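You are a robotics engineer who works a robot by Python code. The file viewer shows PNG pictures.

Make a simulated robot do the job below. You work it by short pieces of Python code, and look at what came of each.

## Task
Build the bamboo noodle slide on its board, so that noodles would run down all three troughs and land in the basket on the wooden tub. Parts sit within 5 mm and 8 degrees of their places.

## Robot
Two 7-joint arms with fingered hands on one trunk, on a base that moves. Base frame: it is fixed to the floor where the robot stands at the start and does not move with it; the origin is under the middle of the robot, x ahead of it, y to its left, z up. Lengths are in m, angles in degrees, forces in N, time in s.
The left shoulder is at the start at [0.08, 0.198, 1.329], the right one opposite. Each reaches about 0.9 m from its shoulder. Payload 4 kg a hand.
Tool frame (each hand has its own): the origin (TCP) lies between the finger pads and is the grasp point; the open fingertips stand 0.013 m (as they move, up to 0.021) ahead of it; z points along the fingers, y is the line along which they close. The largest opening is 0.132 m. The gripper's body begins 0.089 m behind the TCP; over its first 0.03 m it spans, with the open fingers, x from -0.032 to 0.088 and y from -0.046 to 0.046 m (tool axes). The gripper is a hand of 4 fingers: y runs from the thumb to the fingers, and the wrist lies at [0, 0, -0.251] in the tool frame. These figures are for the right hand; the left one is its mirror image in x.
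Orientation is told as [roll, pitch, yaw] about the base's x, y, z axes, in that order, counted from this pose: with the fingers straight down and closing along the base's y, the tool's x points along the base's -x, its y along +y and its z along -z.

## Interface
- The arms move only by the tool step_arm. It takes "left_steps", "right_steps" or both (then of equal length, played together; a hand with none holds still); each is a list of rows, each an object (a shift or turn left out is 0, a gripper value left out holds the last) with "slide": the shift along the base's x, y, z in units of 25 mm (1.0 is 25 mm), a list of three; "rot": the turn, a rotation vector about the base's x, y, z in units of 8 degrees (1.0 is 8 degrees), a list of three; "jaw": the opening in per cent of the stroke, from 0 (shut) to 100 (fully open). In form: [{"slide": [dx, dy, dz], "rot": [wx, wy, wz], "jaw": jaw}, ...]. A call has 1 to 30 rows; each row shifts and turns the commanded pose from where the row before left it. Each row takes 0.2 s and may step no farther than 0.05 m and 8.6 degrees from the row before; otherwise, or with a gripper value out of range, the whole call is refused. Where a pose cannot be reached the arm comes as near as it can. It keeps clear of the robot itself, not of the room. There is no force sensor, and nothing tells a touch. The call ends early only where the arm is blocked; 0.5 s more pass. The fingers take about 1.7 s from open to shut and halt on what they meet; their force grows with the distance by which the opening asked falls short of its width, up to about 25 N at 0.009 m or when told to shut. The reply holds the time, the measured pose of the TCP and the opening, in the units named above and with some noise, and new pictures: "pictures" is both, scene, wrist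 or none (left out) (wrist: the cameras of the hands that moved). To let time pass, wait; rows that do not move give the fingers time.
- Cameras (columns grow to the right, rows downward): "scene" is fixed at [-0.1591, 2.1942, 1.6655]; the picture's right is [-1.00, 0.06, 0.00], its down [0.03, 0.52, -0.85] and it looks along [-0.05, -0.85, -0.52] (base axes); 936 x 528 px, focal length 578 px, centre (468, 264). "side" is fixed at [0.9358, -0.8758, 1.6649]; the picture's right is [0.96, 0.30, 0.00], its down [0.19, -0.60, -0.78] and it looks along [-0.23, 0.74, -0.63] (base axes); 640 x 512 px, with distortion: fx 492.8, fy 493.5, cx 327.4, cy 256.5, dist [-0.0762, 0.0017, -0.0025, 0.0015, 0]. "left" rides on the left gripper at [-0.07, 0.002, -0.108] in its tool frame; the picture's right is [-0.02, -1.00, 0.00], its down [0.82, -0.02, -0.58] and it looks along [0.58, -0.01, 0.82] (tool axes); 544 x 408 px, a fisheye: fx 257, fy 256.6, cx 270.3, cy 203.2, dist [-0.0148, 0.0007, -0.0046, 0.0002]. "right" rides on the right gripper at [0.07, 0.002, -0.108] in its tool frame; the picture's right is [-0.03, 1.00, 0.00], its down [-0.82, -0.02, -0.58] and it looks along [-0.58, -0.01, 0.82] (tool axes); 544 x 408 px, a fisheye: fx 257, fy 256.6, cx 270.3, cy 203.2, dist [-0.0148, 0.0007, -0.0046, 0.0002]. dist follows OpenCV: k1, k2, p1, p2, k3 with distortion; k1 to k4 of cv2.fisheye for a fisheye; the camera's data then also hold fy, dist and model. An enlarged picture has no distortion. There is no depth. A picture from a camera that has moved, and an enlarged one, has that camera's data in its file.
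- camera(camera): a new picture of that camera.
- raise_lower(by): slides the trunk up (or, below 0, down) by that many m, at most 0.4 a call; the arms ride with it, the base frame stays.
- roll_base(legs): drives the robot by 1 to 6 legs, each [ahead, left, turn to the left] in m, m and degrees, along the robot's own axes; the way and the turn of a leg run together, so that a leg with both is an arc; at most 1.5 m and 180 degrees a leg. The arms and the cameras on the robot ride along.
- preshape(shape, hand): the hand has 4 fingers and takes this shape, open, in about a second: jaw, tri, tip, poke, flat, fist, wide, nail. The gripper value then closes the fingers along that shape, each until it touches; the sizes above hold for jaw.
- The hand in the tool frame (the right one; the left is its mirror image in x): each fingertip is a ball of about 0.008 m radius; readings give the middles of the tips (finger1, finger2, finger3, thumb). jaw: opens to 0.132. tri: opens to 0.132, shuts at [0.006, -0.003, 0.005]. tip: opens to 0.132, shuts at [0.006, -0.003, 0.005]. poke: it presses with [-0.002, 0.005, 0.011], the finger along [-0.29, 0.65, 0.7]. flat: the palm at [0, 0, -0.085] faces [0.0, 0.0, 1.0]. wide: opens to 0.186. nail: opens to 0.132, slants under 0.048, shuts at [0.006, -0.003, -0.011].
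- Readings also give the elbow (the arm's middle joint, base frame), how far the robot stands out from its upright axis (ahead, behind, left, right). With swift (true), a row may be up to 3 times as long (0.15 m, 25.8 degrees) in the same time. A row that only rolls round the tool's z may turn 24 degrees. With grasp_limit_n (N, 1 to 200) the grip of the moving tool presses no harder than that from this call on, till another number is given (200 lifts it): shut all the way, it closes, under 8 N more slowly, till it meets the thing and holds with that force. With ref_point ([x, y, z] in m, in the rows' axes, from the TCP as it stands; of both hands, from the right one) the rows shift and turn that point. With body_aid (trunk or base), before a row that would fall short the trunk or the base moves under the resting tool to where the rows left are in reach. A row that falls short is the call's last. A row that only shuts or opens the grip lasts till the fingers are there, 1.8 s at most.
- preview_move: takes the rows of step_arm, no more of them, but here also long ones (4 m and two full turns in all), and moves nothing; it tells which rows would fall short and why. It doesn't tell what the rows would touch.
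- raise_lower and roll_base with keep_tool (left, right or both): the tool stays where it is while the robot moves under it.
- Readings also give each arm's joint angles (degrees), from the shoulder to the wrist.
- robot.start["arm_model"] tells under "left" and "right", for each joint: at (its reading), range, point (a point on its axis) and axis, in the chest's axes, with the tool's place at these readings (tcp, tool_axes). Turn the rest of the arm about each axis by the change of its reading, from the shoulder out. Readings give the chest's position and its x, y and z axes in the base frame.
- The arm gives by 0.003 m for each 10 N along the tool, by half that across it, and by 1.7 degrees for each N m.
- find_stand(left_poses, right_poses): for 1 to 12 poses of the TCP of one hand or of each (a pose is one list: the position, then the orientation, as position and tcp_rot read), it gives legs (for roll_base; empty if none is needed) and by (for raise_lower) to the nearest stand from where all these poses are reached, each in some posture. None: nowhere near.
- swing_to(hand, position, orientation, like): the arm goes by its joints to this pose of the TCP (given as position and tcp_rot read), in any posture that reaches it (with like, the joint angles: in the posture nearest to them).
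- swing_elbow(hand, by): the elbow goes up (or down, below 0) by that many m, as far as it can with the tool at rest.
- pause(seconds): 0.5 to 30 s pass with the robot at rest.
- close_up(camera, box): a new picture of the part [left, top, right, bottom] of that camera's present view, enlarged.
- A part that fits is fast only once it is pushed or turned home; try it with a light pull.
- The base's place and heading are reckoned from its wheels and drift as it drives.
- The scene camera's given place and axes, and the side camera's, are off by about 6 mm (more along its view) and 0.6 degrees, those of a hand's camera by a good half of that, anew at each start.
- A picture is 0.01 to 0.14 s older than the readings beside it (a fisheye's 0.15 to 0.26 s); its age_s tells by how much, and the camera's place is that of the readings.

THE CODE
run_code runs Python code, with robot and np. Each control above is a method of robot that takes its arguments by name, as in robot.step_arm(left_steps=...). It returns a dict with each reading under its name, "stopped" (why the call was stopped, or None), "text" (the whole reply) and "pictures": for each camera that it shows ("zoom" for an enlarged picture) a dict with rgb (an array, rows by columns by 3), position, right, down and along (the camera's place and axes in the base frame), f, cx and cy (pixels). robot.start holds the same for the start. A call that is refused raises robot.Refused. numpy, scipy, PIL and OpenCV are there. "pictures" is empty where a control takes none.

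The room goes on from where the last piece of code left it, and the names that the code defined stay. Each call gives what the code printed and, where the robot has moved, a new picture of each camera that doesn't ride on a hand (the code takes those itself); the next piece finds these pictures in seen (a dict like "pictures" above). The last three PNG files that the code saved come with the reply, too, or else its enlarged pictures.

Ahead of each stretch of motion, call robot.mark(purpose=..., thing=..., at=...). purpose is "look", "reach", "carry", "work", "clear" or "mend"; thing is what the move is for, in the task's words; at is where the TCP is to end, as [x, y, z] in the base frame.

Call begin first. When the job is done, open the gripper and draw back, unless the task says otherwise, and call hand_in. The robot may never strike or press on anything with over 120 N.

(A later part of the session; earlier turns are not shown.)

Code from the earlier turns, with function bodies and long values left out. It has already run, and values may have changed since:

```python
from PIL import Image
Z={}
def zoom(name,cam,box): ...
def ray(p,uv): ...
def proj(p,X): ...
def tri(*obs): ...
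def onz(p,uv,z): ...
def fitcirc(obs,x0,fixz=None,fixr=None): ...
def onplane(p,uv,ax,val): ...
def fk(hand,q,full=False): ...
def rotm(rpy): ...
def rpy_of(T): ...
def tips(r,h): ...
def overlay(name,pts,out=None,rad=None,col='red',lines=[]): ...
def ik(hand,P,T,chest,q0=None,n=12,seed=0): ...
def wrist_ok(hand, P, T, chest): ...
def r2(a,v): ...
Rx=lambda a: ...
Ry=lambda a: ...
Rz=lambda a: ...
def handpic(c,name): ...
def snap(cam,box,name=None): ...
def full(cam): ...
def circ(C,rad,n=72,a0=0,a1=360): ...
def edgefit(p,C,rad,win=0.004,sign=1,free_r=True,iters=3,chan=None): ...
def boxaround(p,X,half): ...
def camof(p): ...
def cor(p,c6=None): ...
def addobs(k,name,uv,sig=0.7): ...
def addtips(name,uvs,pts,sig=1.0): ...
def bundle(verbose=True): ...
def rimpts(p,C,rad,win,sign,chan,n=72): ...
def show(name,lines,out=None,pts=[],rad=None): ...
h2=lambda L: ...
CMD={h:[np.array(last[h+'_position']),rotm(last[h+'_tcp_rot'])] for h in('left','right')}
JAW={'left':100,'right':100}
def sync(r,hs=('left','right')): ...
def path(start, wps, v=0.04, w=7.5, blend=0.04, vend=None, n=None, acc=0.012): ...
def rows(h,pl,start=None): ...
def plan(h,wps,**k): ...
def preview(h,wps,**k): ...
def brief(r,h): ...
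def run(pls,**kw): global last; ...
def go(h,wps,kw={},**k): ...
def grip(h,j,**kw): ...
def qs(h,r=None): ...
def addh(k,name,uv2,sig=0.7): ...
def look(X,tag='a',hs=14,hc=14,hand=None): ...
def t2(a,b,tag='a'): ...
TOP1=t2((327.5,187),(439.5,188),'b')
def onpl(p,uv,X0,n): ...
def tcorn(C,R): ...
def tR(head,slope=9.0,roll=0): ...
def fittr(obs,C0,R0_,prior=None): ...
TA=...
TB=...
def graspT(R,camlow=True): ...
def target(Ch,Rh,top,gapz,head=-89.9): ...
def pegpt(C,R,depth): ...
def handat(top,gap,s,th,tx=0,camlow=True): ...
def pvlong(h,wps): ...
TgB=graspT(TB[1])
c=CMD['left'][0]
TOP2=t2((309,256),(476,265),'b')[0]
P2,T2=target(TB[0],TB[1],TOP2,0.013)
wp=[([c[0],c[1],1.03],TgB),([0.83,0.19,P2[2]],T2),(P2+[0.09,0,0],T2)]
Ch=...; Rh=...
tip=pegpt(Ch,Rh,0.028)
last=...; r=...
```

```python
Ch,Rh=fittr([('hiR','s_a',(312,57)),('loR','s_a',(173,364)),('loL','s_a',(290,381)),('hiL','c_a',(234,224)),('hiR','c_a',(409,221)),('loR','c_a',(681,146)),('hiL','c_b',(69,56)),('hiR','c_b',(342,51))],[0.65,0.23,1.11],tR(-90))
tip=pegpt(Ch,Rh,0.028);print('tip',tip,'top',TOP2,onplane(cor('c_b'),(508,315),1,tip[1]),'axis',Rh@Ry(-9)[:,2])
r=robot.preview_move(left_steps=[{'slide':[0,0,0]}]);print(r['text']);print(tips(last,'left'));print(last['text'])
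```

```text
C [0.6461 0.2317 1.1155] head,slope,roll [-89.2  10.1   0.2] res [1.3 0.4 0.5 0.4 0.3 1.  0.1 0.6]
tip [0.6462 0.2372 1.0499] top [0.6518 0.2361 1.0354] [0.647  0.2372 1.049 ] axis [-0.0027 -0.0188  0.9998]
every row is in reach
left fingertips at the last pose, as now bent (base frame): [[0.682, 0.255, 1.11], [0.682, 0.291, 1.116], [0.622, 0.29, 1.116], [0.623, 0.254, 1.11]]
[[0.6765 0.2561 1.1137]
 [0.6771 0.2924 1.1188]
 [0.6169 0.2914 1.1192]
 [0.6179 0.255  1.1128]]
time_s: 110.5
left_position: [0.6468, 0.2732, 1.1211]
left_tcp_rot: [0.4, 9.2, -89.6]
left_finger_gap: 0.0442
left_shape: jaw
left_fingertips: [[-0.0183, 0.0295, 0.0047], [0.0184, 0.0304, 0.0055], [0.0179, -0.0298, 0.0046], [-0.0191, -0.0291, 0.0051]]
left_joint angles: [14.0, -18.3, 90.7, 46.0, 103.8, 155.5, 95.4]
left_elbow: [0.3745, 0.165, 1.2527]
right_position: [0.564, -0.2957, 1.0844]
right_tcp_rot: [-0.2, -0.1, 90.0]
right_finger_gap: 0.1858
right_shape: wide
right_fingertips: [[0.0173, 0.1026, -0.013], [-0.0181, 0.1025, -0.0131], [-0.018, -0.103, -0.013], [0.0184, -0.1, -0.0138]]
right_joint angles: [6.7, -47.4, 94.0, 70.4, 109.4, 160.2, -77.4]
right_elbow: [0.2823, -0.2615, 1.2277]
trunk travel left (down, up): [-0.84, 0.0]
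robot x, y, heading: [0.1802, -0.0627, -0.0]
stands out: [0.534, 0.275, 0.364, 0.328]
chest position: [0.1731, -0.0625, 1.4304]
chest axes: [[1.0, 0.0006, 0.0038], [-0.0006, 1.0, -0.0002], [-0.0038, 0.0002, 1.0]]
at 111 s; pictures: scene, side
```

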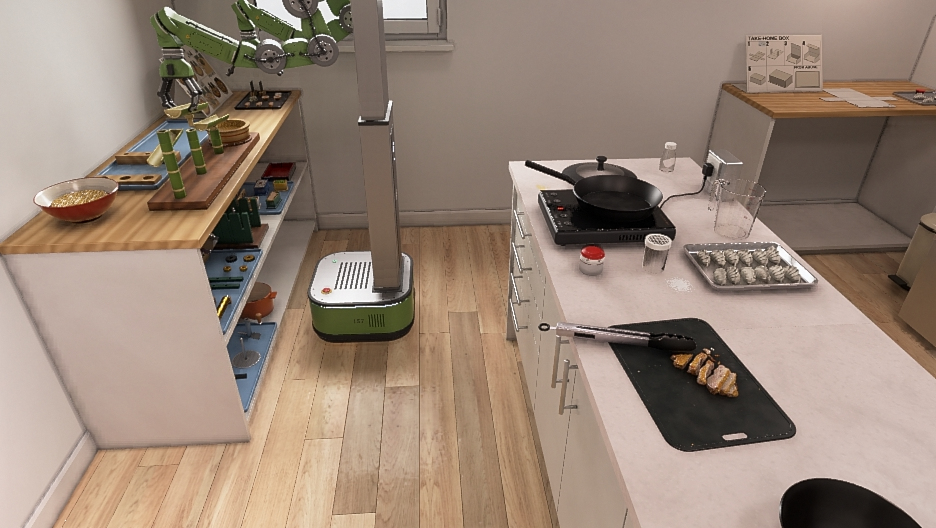

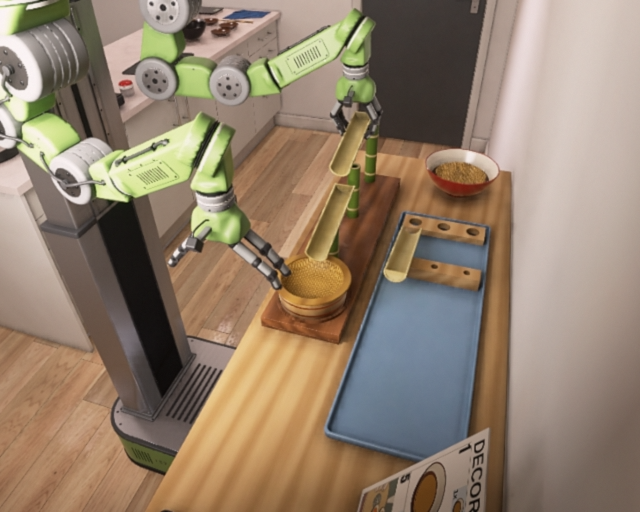

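```python
r=robot.pause(seconds=1.0);last=r;brief(r,'left');print(r['chest axes'],r['chest position'],r['robot x, y, heading'])
look([0.652,0.237,1.09],hs=46,hc=26);look([0.652,0.237,1.06],'b',hs=14,hc=13)
Image.fromarray(Z['s_a']['rgb']).save('a.png');Image.fromarray(Z['c_a']['rgb']).save('b.png');Image.fromarray(Z['c_b']['rgb']).save('c.png')
```

```text
t 111.5 left [0.6543, 0.2729, 1.1174] [0.0, 9.1, -89.8] gap 0.0442 q [14.0, -18.3, 90.6, 46.0, 103.8, 155.4, 95.4] chest 1.4295 elbow [0.3745, 0.165, 1.2527] stopped None
   cmd [0.6468 0.2732 1.1211] [  0.4   9.2 -89.6]
[[1.0, 0.0005, -0.0025], [-0.0005, 1.0, -0.0003], [0.0025, 0.0003, 1.0]] [0.1823, -0.0629, 1.4295] [0.1807, -0.0627, -0.0]
at 112 s; pictures: scene, side, a.png, b.png, c.png
```

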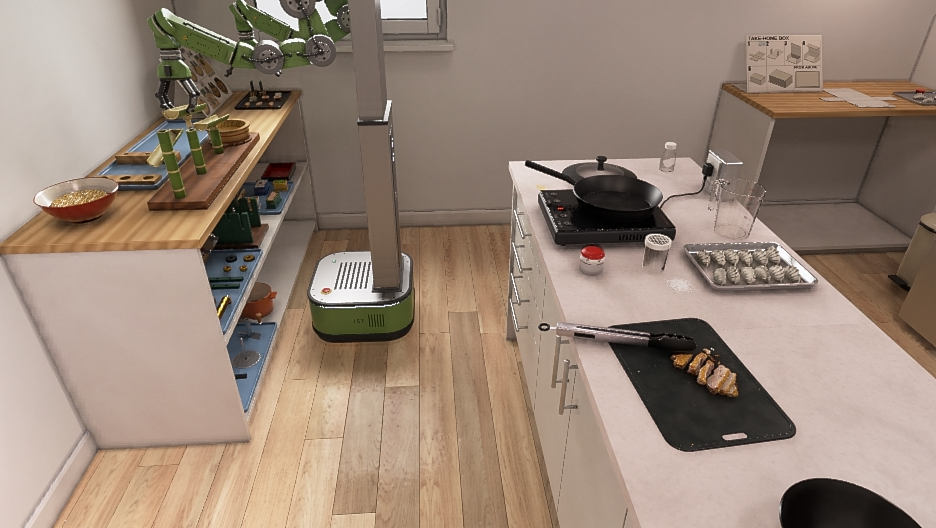

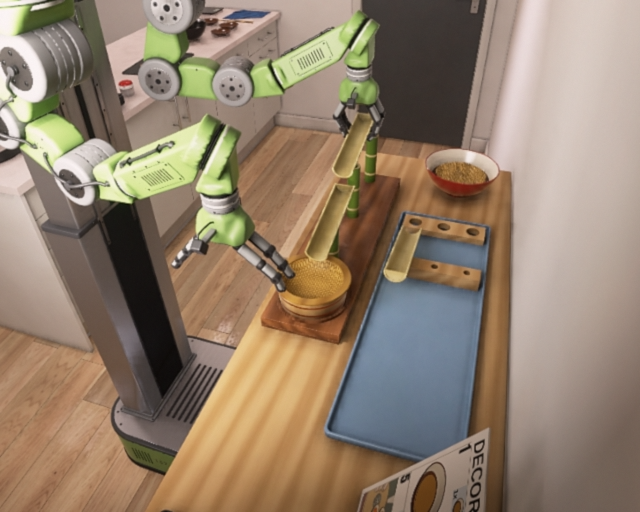

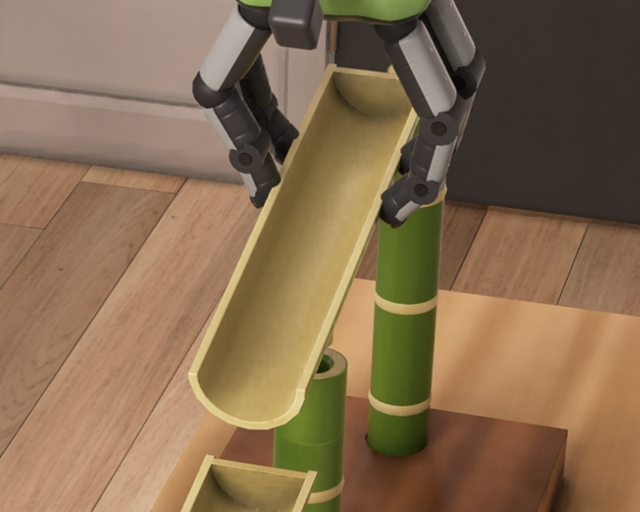

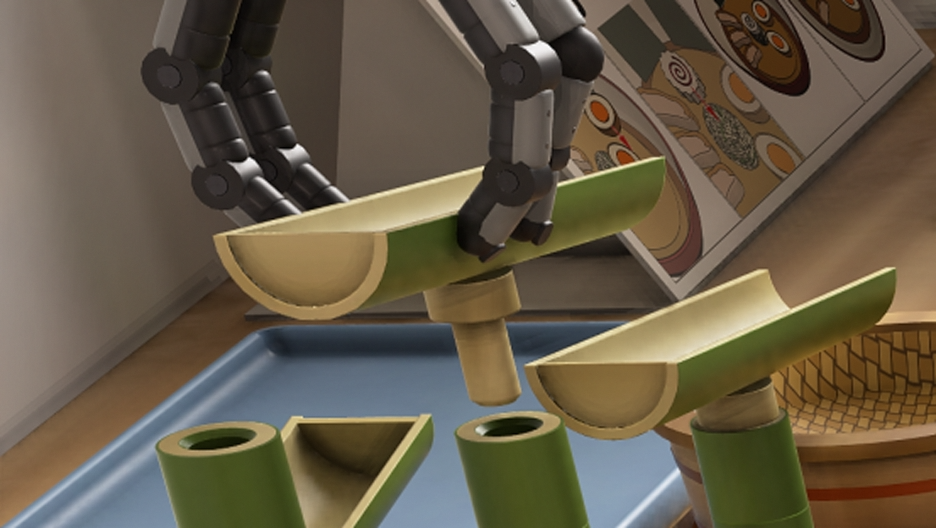

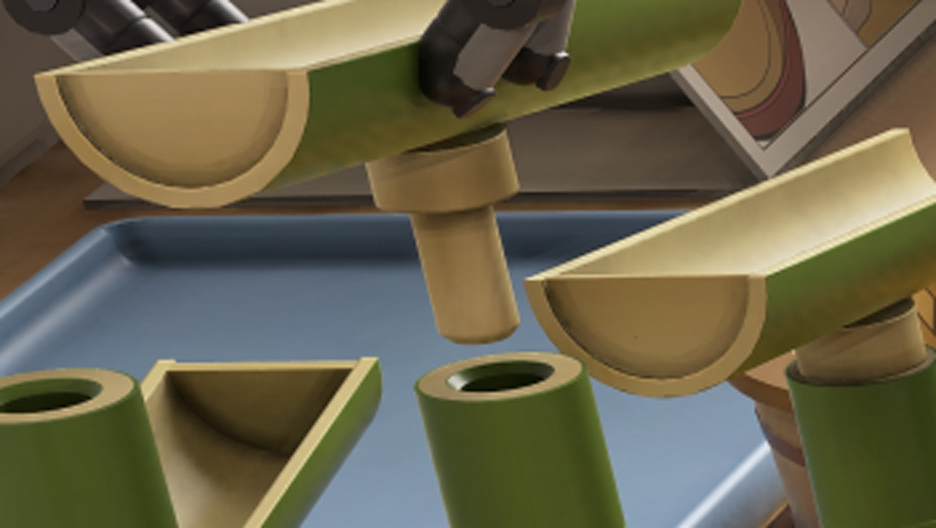

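```python
r=robot.pause(seconds=3.0);last=r;brief(r,'left');print(r['chest axes'],r['chest position'],r['robot x, y, heading'])
look([0.652,0.237,1.09],hs=46,hc=26);look([0.652,0.237,1.06],'b',hs=14,hc=13)
Image.fromarray(Z['s_a']['rgb']).save('a.png');Image.fromarray(Z['c_a']['rgb']).save('b.png');Image.fromarray(Z['c_b']['rgb']).save('c.png')
```

```text
t 114.5 left [0.6527, 0.2736, 1.1181] [0.0, 9.1, -89.8] gap 0.0442 q [14.0, -18.5, 90.7, 46.1, 103.8, 155.4, 95.3] chest 1.4307 elbow [0.3734, 0.1605, 1.2533] stopped None
   cmd [0.6468 0.2732 1.1211] [  0.4   9.2 -89.6]
[[1.0, 0.0005, -0.0016], [-0.0005, 1.0, -0.0002], [0.0016, 0.0002, 1.0]] [0.1825, -0.063, 1.4307] [0.1803, -0.0625, 0.1]
at 115 s; pictures: scene, side, a.png, b.png, c.png
```

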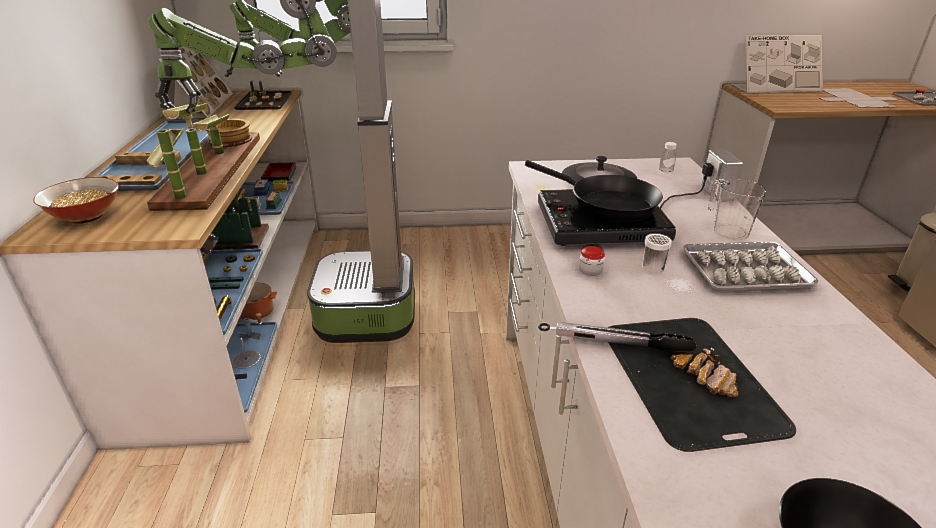

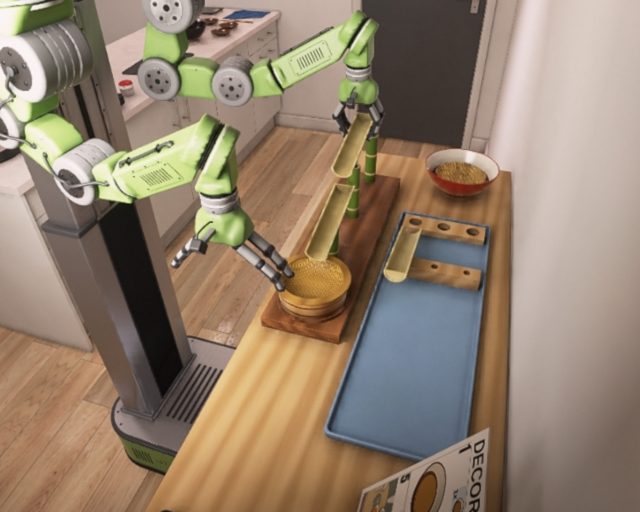

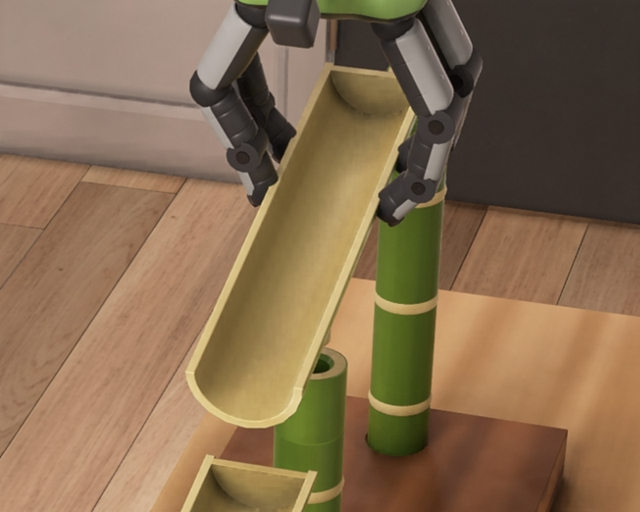

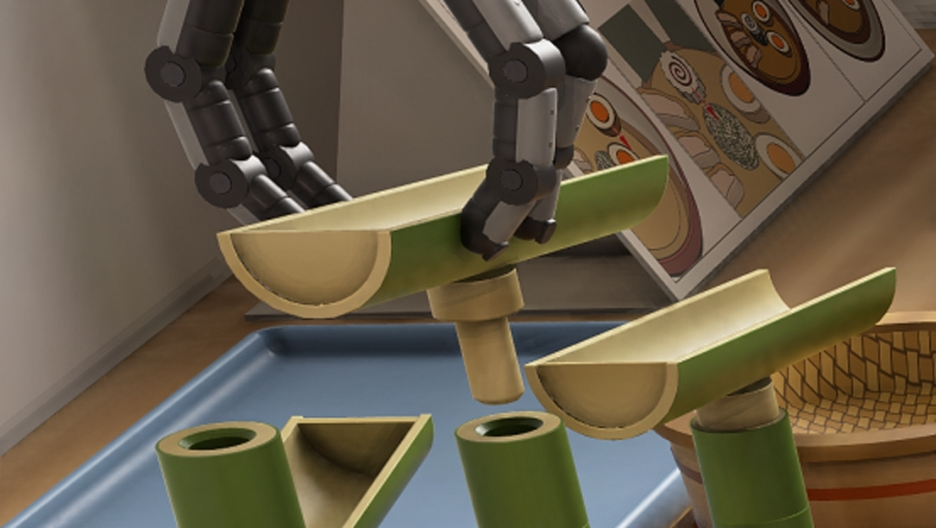

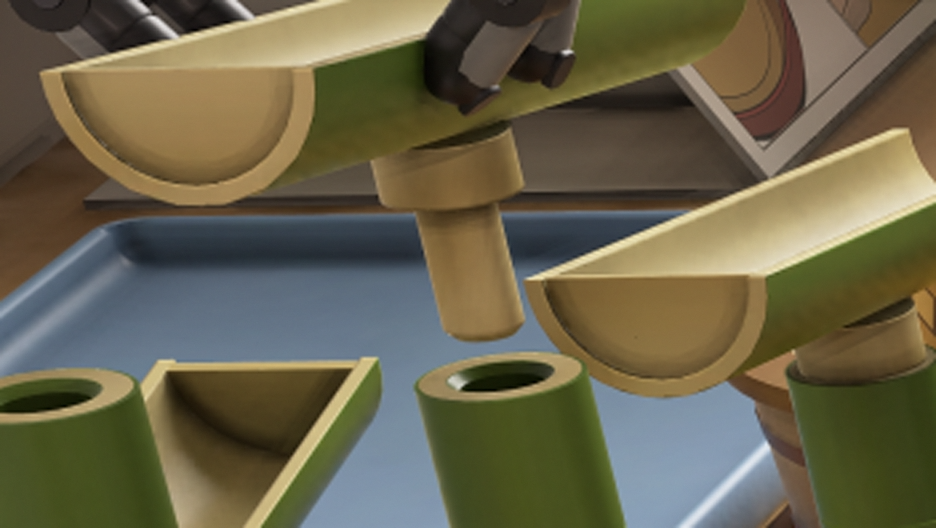

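```python
sync(last)
Ch,Rh=fittr([('hiR','s_a',(325,64)),('loR','s_a',(186,372)),('loL','s_a',(302,389)),('hiL','c_a',(217,234)),('hiR','c_a',(391,231)),('loR','c_a',(667,155)),('hiL','c_b',(40,74)),('hiR','c_b',(313,68))],[0.65,0.23,1.11],tR(-90))
tip=pegpt(Ch,Rh,0.028);seen_tip=onplane(cor('c_b'),(485,329),1,tip[1]);print('tip',tip,'top',TOP2,seen_tip,'axis',Rh@Ry(-9)[:,2])
tipm=(tip+seen_tip)/2
D=Rz(-0.5)@Rx(-1.0);Pm=CMD['left'][0];Tq=D@CMD['left'][1];c=TOP2-D@(tipm-Pm);print(c,Pm)
if np.abs((c-Pm)[:2]).max()<0.004:
    robot.mark(purpose='carry',thing='middle bamboo trough',at=[float(c[0]),float(c[1]),float(c[2]-0.028)])
    r=go('left',[(c+[0,0,0.005],Tq),(c+[0,0,-0.029],Tq)],v=0.007,vend=0.003,blend=0.002);print(r['left_fingertips'])
    look([0.652,0.237,1.06],hs=50,hc=26);handpic('left','left13');Z['left13']['cam']='left'
```

```text
C [0.6518 0.232  1.1125] head,slope,roll [-89.4  10.1   0. ] res [1.  0.1 0.7 0.1 0.3 0.8 0.3 0.5]
tip [0.6518 0.2374 1.0469] top [0.6518 0.2361 1.0354] [0.6523 0.2374 1.0462] axis [-0.0005 -0.0187  0.9998]
[0.6528 0.2735 1.1063] [0.6527 0.2736 1.1181]
t 116.8 left [0.6513, 0.2708, 1.0771] [0.0, 8.2, -90.2] gap 0.0441 q [14.5, -18.0, 80.6, 53.6, 109.3, 150.4, 99.5] chest 1.4306 elbow [0.3671, 0.162, 1.2284] stopped None
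   cmd [0.6528 0.2735 1.0773] [ -0.    8.1 -90.3]
[[-0.0183, 0.0295, 0.0047], [0.0184, 0.0304, 0.0055], [0.0179, -0.0298, 0.0046], [-0.0191, -0.0291, 0.0051]]
at 117 s; pictures: scene, side, s_a.png, c_a.png, left13.png
```

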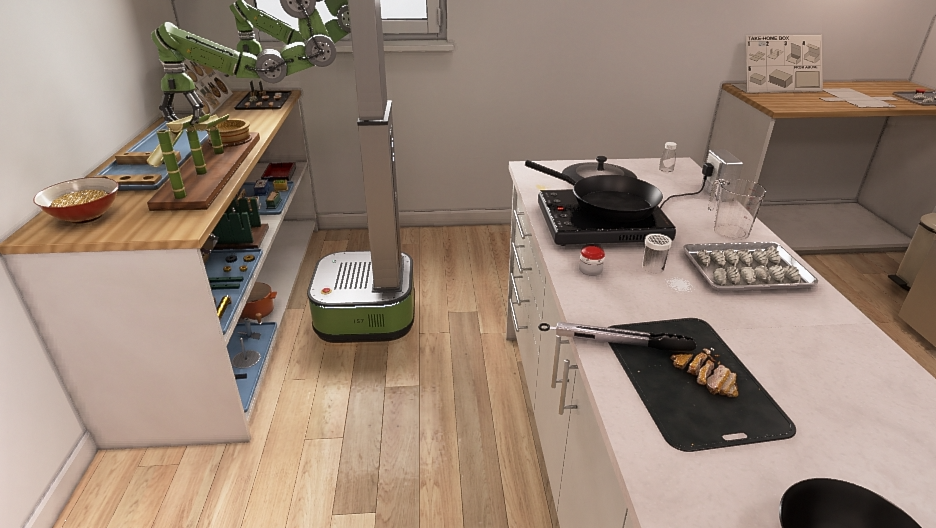

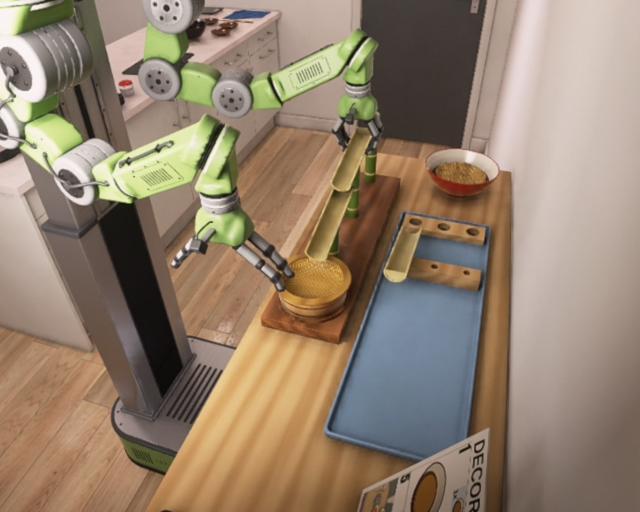

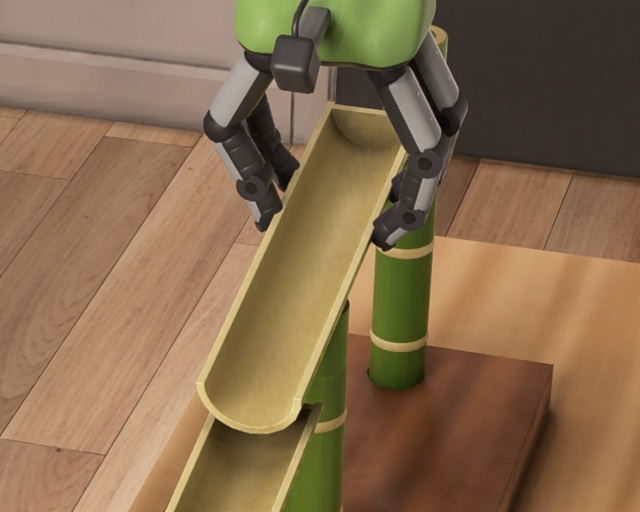

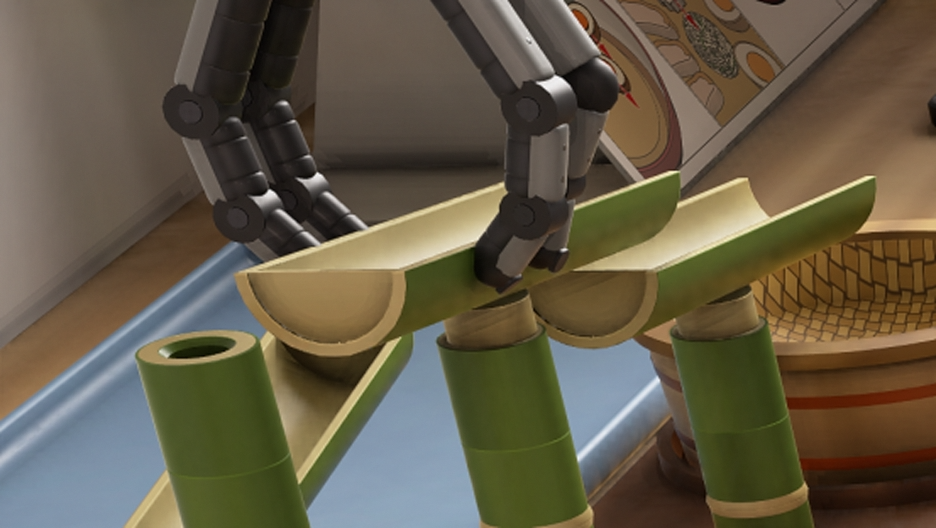

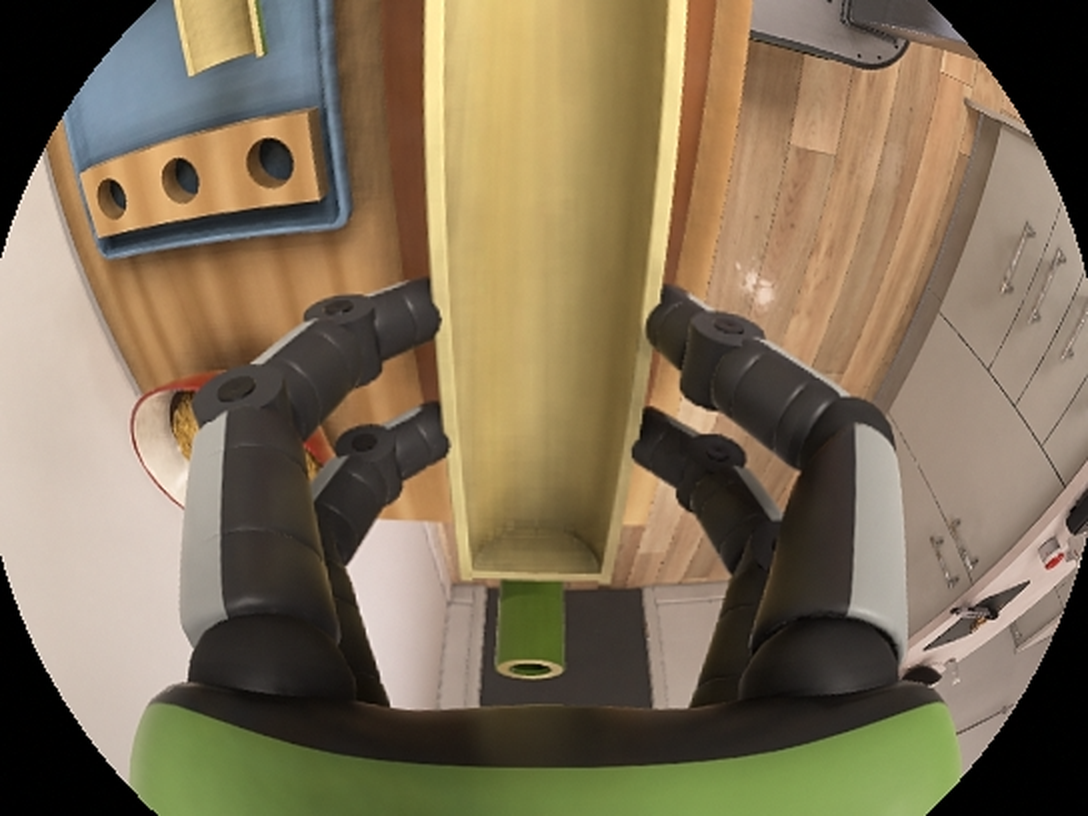

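```python
TgA=graspT(TA[1],camlow=False);GA_=TA[0]+TA[1]@[-0.043,0,-0.003];print(GA_,rpy_of(TgA))
c=CMD['left'][0];JAW['left']=52
wp=[([c[0],c[1],1.122],Tq),([0.77,0.22,1.118],Rx(-4)@Tq),([GA_[0],0.05,1.03],TgA,50),([GA_[0],GA_[1],1.0],TgA,50),([GA_[0],GA_[1],0.973],TgA,50)]
pv=preview('left',wp,blend=0.02);pv2=preview('left',wp+[(GA_,TgA)],blend=0.02);JAW['left']=0
if 'every row' in pv['text'] and 'every row' in pv2['text']:
    robot.mark(purpose='clear',thing='middle bamboo trough',at=[0.652,0.273,1.122])
    r=grip('left',52)
    robot.mark(purpose='reach',thing='last bamboo trough',at=[float(a) for a in GA_])
    r=go('left',wp,blend=0.02)
    handpic('left','left14');Z['left14']['cam']='left';look([0.652,0.237,1.06],hs=50,hc=26)
```

```text
[0.8246 0.0278 0.9347] [ -0.0369  -9.0487 -89.9574]
15 every row is in reach
left fingertips at the last pose, as now bent (base frame): [[0.854, 0.008, 0.971], [0.854, 0.043, 0.965], [0.794, 0.043, 0.965], [0.795, 0.007, 0.971]]
15 every row is in reach
left fingertips at the last pose, as now bent (base frame): [[0.854, 0.008, 0.932], [0.854, 0.043, 0.927], [0.794, 0.043, 0.927], [0.795, 0.007, 0.932]]
t 118.2 left [0.6515, 0.271, 1.0766] [0.0, 8.2, -90.2] gap 0.0676 q [14.6, -17.9, 80.4, 53.5, 109.4, 150.3, 99.5] chest 1.4307 elbow [0.3664, 0.1655, 1.226] stopped None
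   cmd [0.6528 0.2735 1.0773] [ -0.    8.1 -90.3]
t 121.8 left [0.826, 0.0267, 0.9728] [-0.1, -9.1, -89.6] gap 0.0655 q [-7.0, 36.8, 20.4, 36.6, 151.9, 113.1, 150.7] chest 1.4322 elbow [0.5194, 0.1028, 1.2386] stopped None
   cmd [0.8246 0.0278 0.973 ] [ -0.  -9. -90.]
at 122 s; pictures: scene, side, left14.png, s_a.png, c_a.png
```

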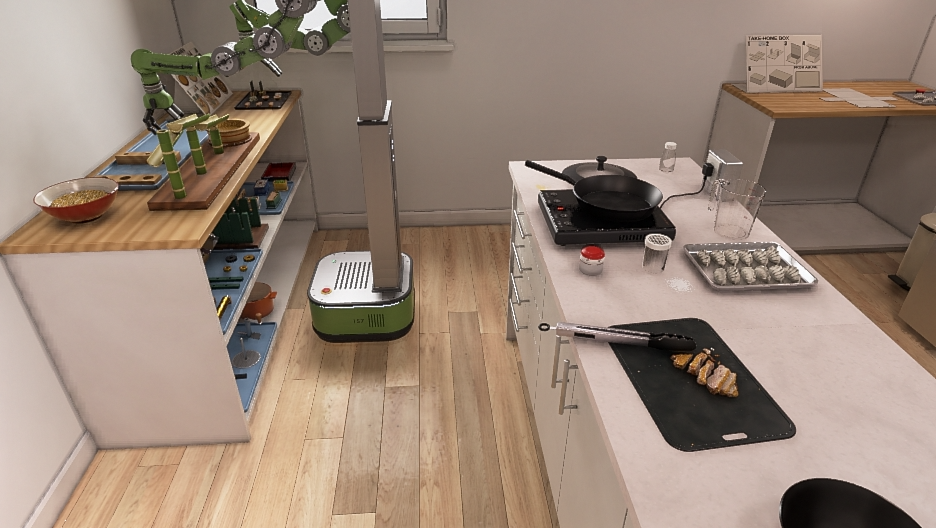

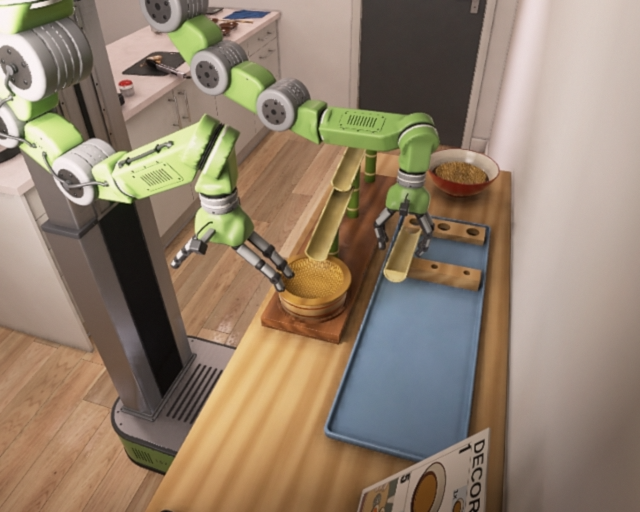

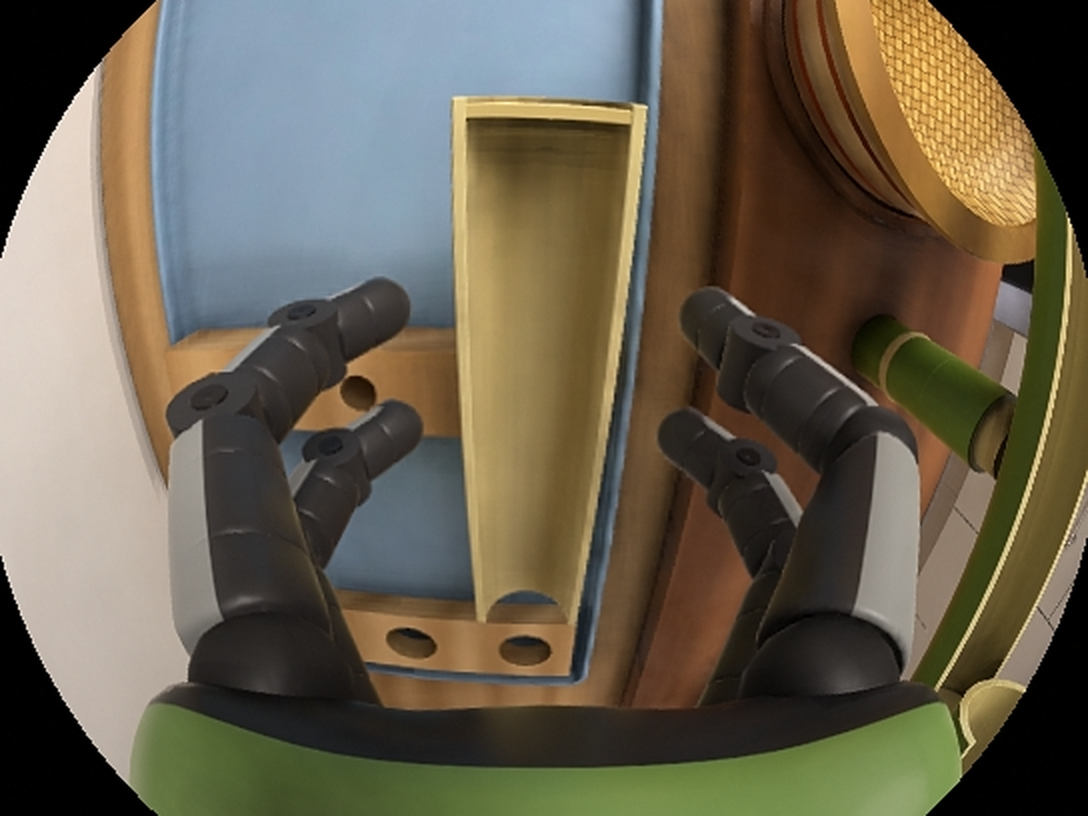

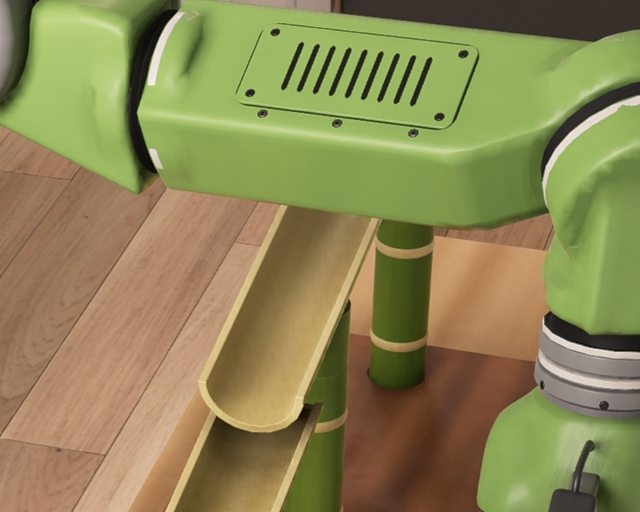

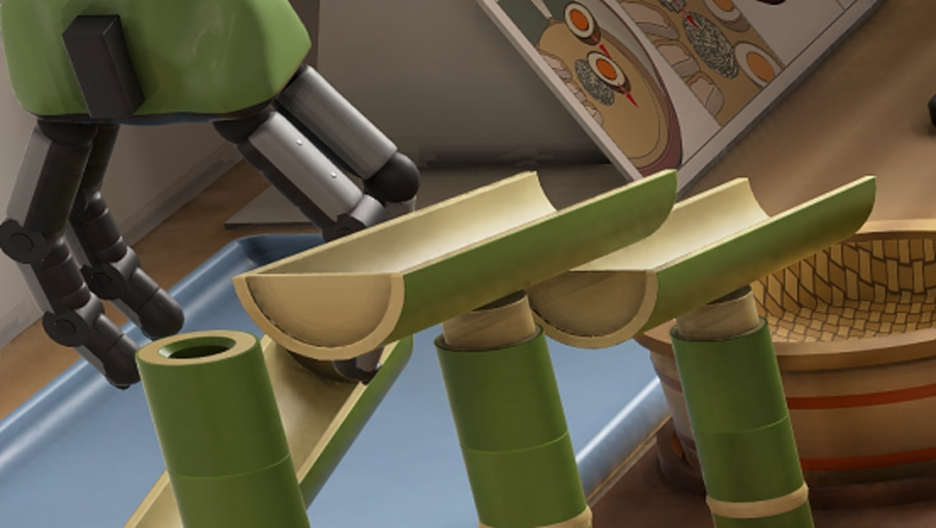

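```python
F2=fittr([('loR','s_a',(199,380)),('loL','s_a',(304,398)),('hiL','c_a',(232,278)),('hiR','c_a',(403,275)),('loR','c_a',(676,170)),('loL','c_a',(535,171))],[0.653,0.23,1.07],tR(-90));print(pegpt(*F2,0))
p=cor('left14');n=TA[1][:,2]
e=np.array([onpl(p,np.array(uv)/2,TA[0],n) for uv in [(452,98),(647,105),(476,622),(579,625),(456,280),(634,280)]]);print(e)
X0=np.array(last['left_position'])+0.005*TgA[:,2]
tp=np.array([onpl(p,np.array(u)/2,X0,n) for u in [(384,304),(400,423),(706,314),(680,432)]]);print(tp.mean(0),X0)
dx=e[4:].mean(0)[0]-tp.mean(0)[0];print(dx)
if abs(dx)<0.003:
    r=go('left',[([CMD['left'][0][0]+dx,GA_[1],0.9348],TgA)],v=0.015)
    r=grip('left',0,grasp_limit_n=14);print(r['left_fingertips'])
    handpic('left','left15');Z['left15']['cam']='left';look([0.8245,0.066,0.93],hs=50,hc=28)
```

```text
C [0.651  0.2321 1.0729] head,slope,roll [-90.    8.9  -0.3] res [0.8 0.5 0.1 0.1 1.3 2.4]
[0.6508 0.2362 1.0352]
[[ 0.8504 -0.0474  0.9497]
 [ 0.7987 -0.0478  0.9497]
 [ 0.8519  0.1901  0.9118]
 [ 0.797   0.1899  0.9119]
 [ 0.8499  0.0058  0.9412]
 [ 0.7972  0.0036  0.9416]]
[0.8235 0.0233 0.9683] [0.826  0.0259 0.9679]
5.530860370106527e-05
t 123.2 left [0.8245, 0.0255, 0.9354] [-0.1, -9.1, -89.6] gap 0.0655 q [-7.1, 39.6, 13.6, 35.6, 155.4, 106.1, 153.5] chest 1.4275 elbow [0.5203, 0.1013, 1.2255] stopped None
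   cmd [0.8246 0.0278 0.9348] [ -0.  -9. -90.]
t 125.0 left [0.8244, 0.0256, 0.9351] [-0.1, -9.1, -89.6] gap 0.043 q [-7.1, 39.6, 13.6, 35.6, 155.5, 106.1, 153.5] chest 1.4275 elbow [0.5193, 0.1041, 1.2286] stopped None
   cmd [0.8246 0.0278 0.9348] [ -0.  -9. -90.]
[[-0.0182, 0.0288, 0.0047], [0.0184, 0.0293, 0.0053], [0.0172, -0.0277, 0.0051], [-0.0192, -0.0279, 0.0048]]
at 125 s; pictures: scene, side, left15.png, s_a.png, c_a.png
```

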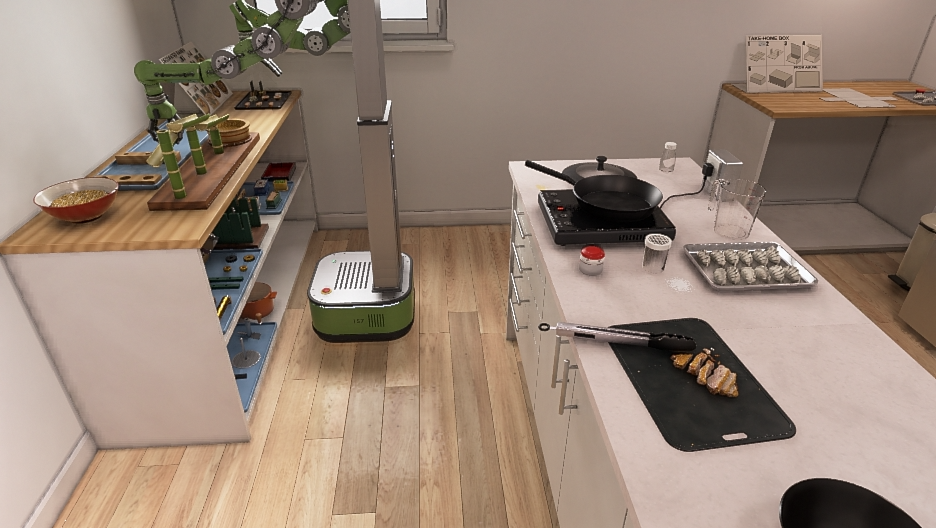

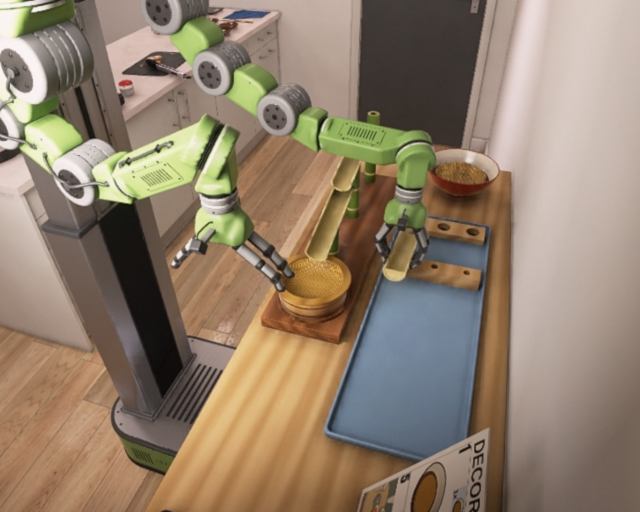

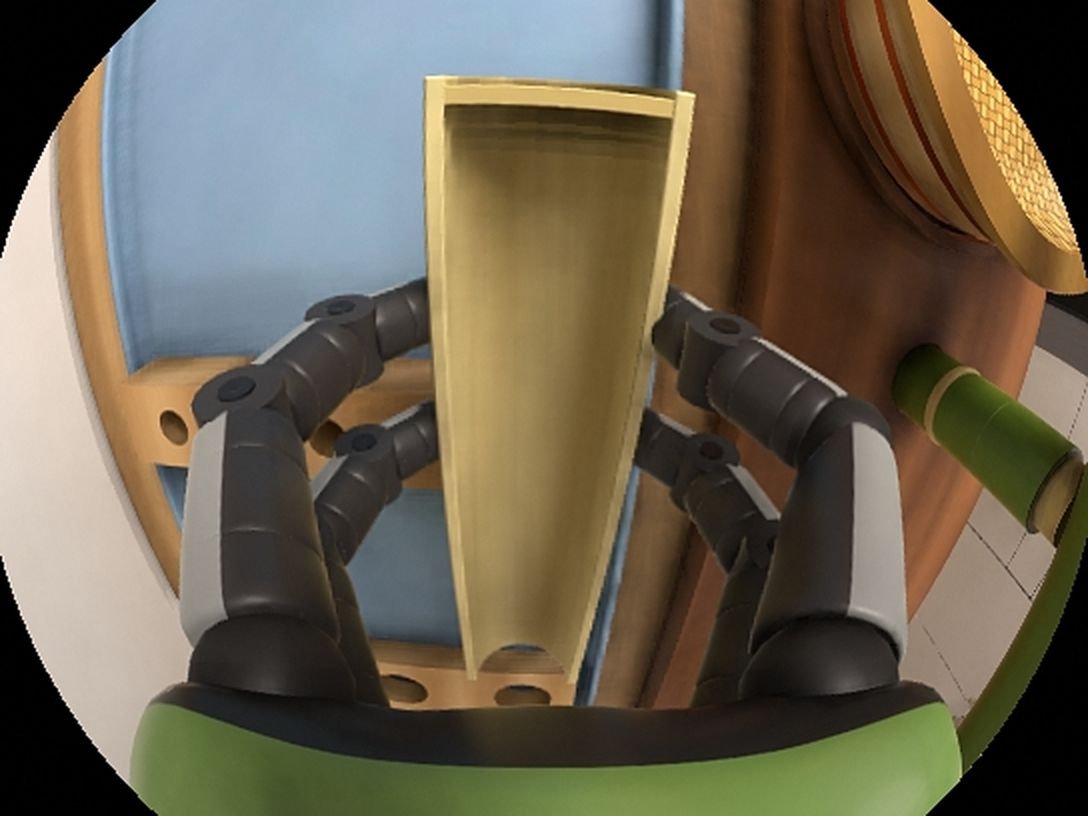

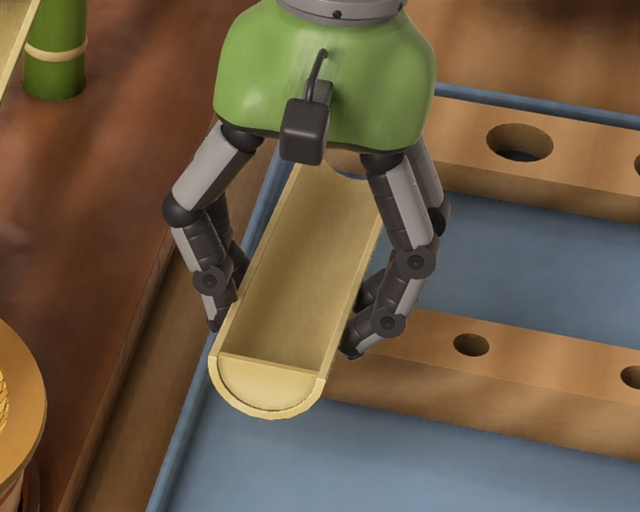

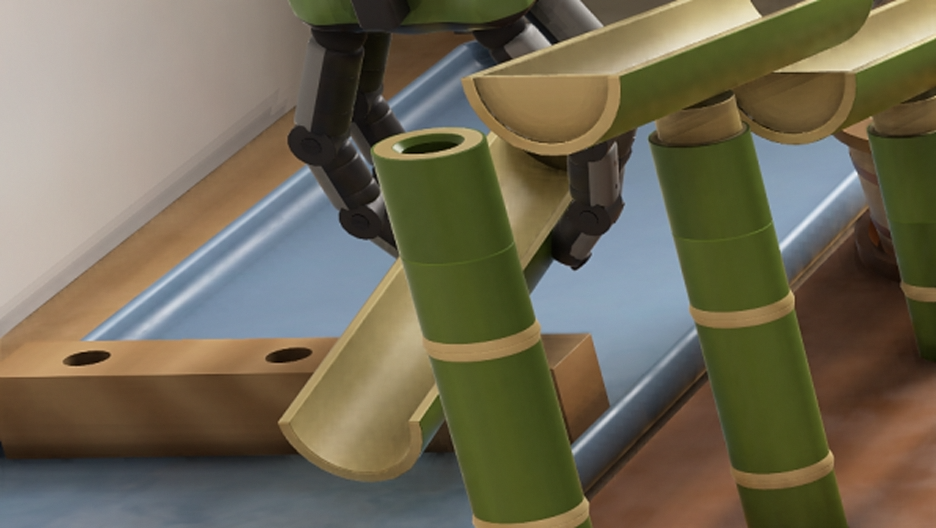

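```python
TOP1=TOP1[0] if isinstance(TOP1,tuple) else TOP1
print(onplane(cor('c_a'),(429,143),1,TOP1[1]),TOP1)
c,Tc=CMD['left'];Pm=np.array(last['left_position'])
Rin=tR(90,9.8);Cin=Pm+Rin@TA[1].T@(TA[0]-Pm)
P1,T1=target(Cin,Rin,TOP1,0.011);print(P1,rpy_of(T1))
wp=[([c[0],c[1],0.995],Tc),([0.82,0.16,1.125],Rz(-60)@Tc),([0.78,0.35,1.195],Rz(-130)@Tc),([P1[0],P1[1],1.205],T1),(P1,T1)]
kw=dict(blend=0.022,v=0.042,w=8.3,acc=0.012)
pl=plan('left',wp,**kw);print(len(pl))
loc=np.array([[x,y,z] for x in np.linspace(-.12,.12,13) for y,z in((-.026,0),(.026,0),(0,-.026))]+[[-0.004+0.0103,0,-0.066]])
for p_,T_,j in pl:
    D=T_@Tc.T;X=p_+(D@(Cin[:,None]+Rin@loc.T-Pm[:,None])).T;near=X[X[:,0]<0.70]
    print(p_.round(3),'xmax %.3f zmin %.3f'%(X[:,0].max(),X[:,2].min()),'over slide zmin %.3f'%near[:,2].min() if len(near) else '')
pv=preview('left',wp,**kw)
rr=rows('left',pl);print(max(np.linalg.norm(a['rot'])*8 for a in rr),max(np.linalg.norm(a['slide'])*25 for a in rr))
```

```text
[0.6524 0.4372 1.0975] [0.6523 0.4372 1.0973]
[0.6524 0.4782 1.1782] [-0.0363 -8.2487 90.1425]
28
[0.825 0.028 0.949] xmax 0.851 zmin 0.878 
[0.825 0.028 0.975] xmax 0.851 zmin 0.904 
[0.824 0.035 1.002] xmax 0.860 zmin 0.931 
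[0.824 0.053 1.02 ] xmax 0.882 zmin 0.949 
[0.823 0.071 1.037] xmax 0.902 zmin 0.966 
[0.823 0.088 1.054] xmax 0.921 zmin 0.983 
[0.822 0.106 1.072] xmax 0.938 zmin 1.001 
[0.821 0.124 1.089] xmax 0.953 zmin 1.018 
[0.821 0.141 1.107] xmax 0.965 zmin 1.036 
[0.82  0.159 1.123] xmax 0.974 zmin 1.052 
[0.816 0.18  1.133] xmax 0.977 zmin 1.062 
[0.811 0.202 1.141] xmax 0.976 zmin 1.070 
[0.807 0.224 1.149] xmax 0.972 zmin 1.078 
[0.802 0.246 1.157] xmax 0.966 zmin 1.086 
[0.797 0.268 1.165] xmax 0.963 zmin 1.094 
[0.793 0.289 1.173] xmax 0.956 zmin 1.102 
[0.788 0.311 1.181] xmax 0.947 zmin 1.110 
[0.784 0.333 1.189] xmax 0.934 zmin 1.118 
[0.775 0.355 1.195] xmax 0.914 zmin 1.124 
[0.755 0.375 1.197] xmax 0.880 zmin 1.126 over slide zmin 1.212
[0.734 0.396 1.199] xmax 0.843 zmin 1.128 over slide zmin 1.188
[0.714 0.416 1.2  ] xmax 0.804 zmin 1.130 over slide zmin 1.183
[0.694 0.437 1.202] xmax 0.764 zmin 1.131 over slide zmin 1.175
[0.676 0.455 1.203] xmax 0.728 zmin 1.133 over slide zmin 1.133
[0.661 0.469 1.204] xmax 0.698 zmin 1.134 over slide zmin 1.134
[0.653 0.477 1.199] xmax 0.680 zmin 1.129 over slide zmin 1.129
[0.652 0.478 1.186] xmax 0.679 zmin 1.116 over slide zmin 1.116
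[0.652 0.478 1.178] xmax 0.679 zmin 1.108 over slide zmin 1.108
28 every row is in reach
left fingertips at the last pose, as now bent (base frame): [[0.623, 0.495, 1.176], [0.622, 0.459, 1.17], [0.68, 0.46, 1.17], [0.68, 0.496, 1.176]]
8.028437531014355 29.13236600404091
at 125 s; pictures: scene, side
```

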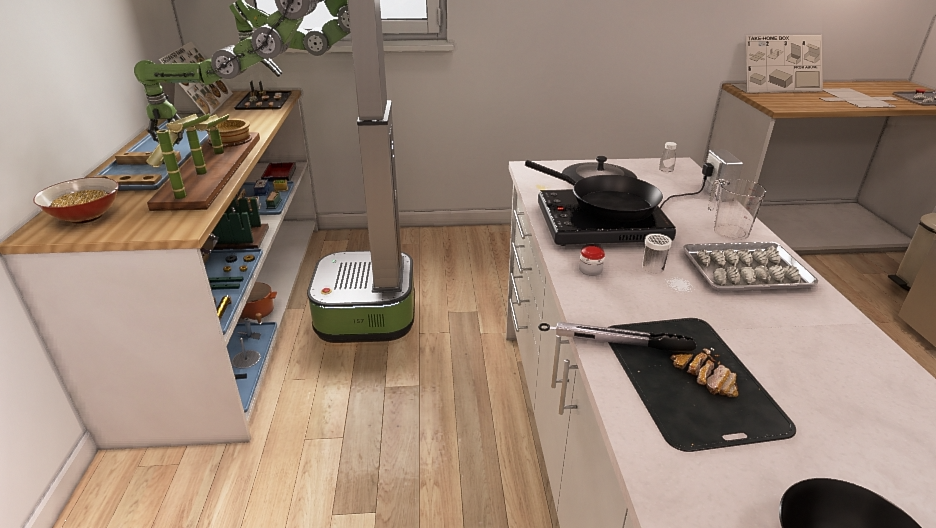

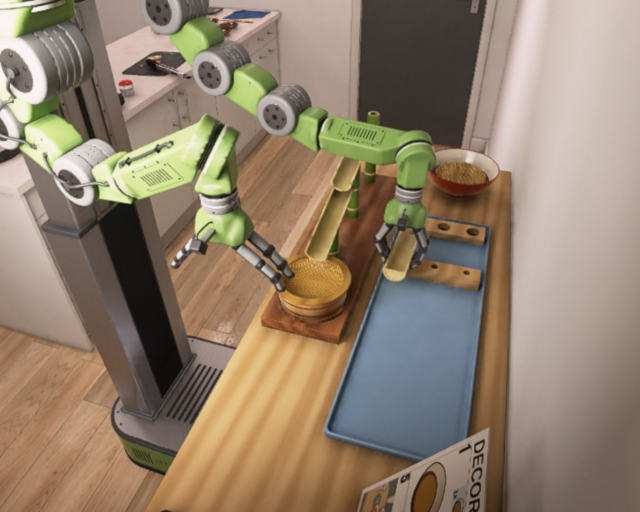

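```python
robot.mark(purpose='carry',thing='last bamboo trough',at=[float(P1[0]),float(P1[1]),1.139])
kw=dict(blend=0.022,v=0.042,w=8.3,acc=0.008)
print(len(plan('left',wp,**kw)))
r=go('left',wp,**kw);print(r['left_fingertips'],r['chest axes'])
look([0.652,0.437,1.15],hs=42,hc=28);look([0.652,0.437,1.12],'b',hs=14,hc=14)
Image.fromarray(Z['s_a']['rgb']).save('a.png');Image.fromarray(Z['c_a']['rgb']).save('b.png');Image.fromarray(Z['c_b']['rgb']).save('c.png')
```

```text
29
t 131.7 left [0.6523, 0.4757, 1.1775] [0.3, -8.3, 90.2] gap 0.0428 q [37.7, 16.3, 83.6, 16.6, 114.9, 145.1, -98.3] chest 1.4214 elbow [0.4226, 0.2604, 1.3254] stopped None
   cmd [0.6524 0.4782 1.1782] [-0.  -8.2 90.1]
[[-0.0182, 0.0288, 0.0047], [0.0184, 0.0293, 0.0053], [0.0177, -0.0269, 0.0041], [-0.0192, -0.0279, 0.0048]] [[1.0, 0.0005, -0.0018], [-0.0005, 1.0, -0.0009], [0.0018, 0.0009, 1.0]]
at 132 s; pictures: scene, side, a.png, b.png, c.png
```

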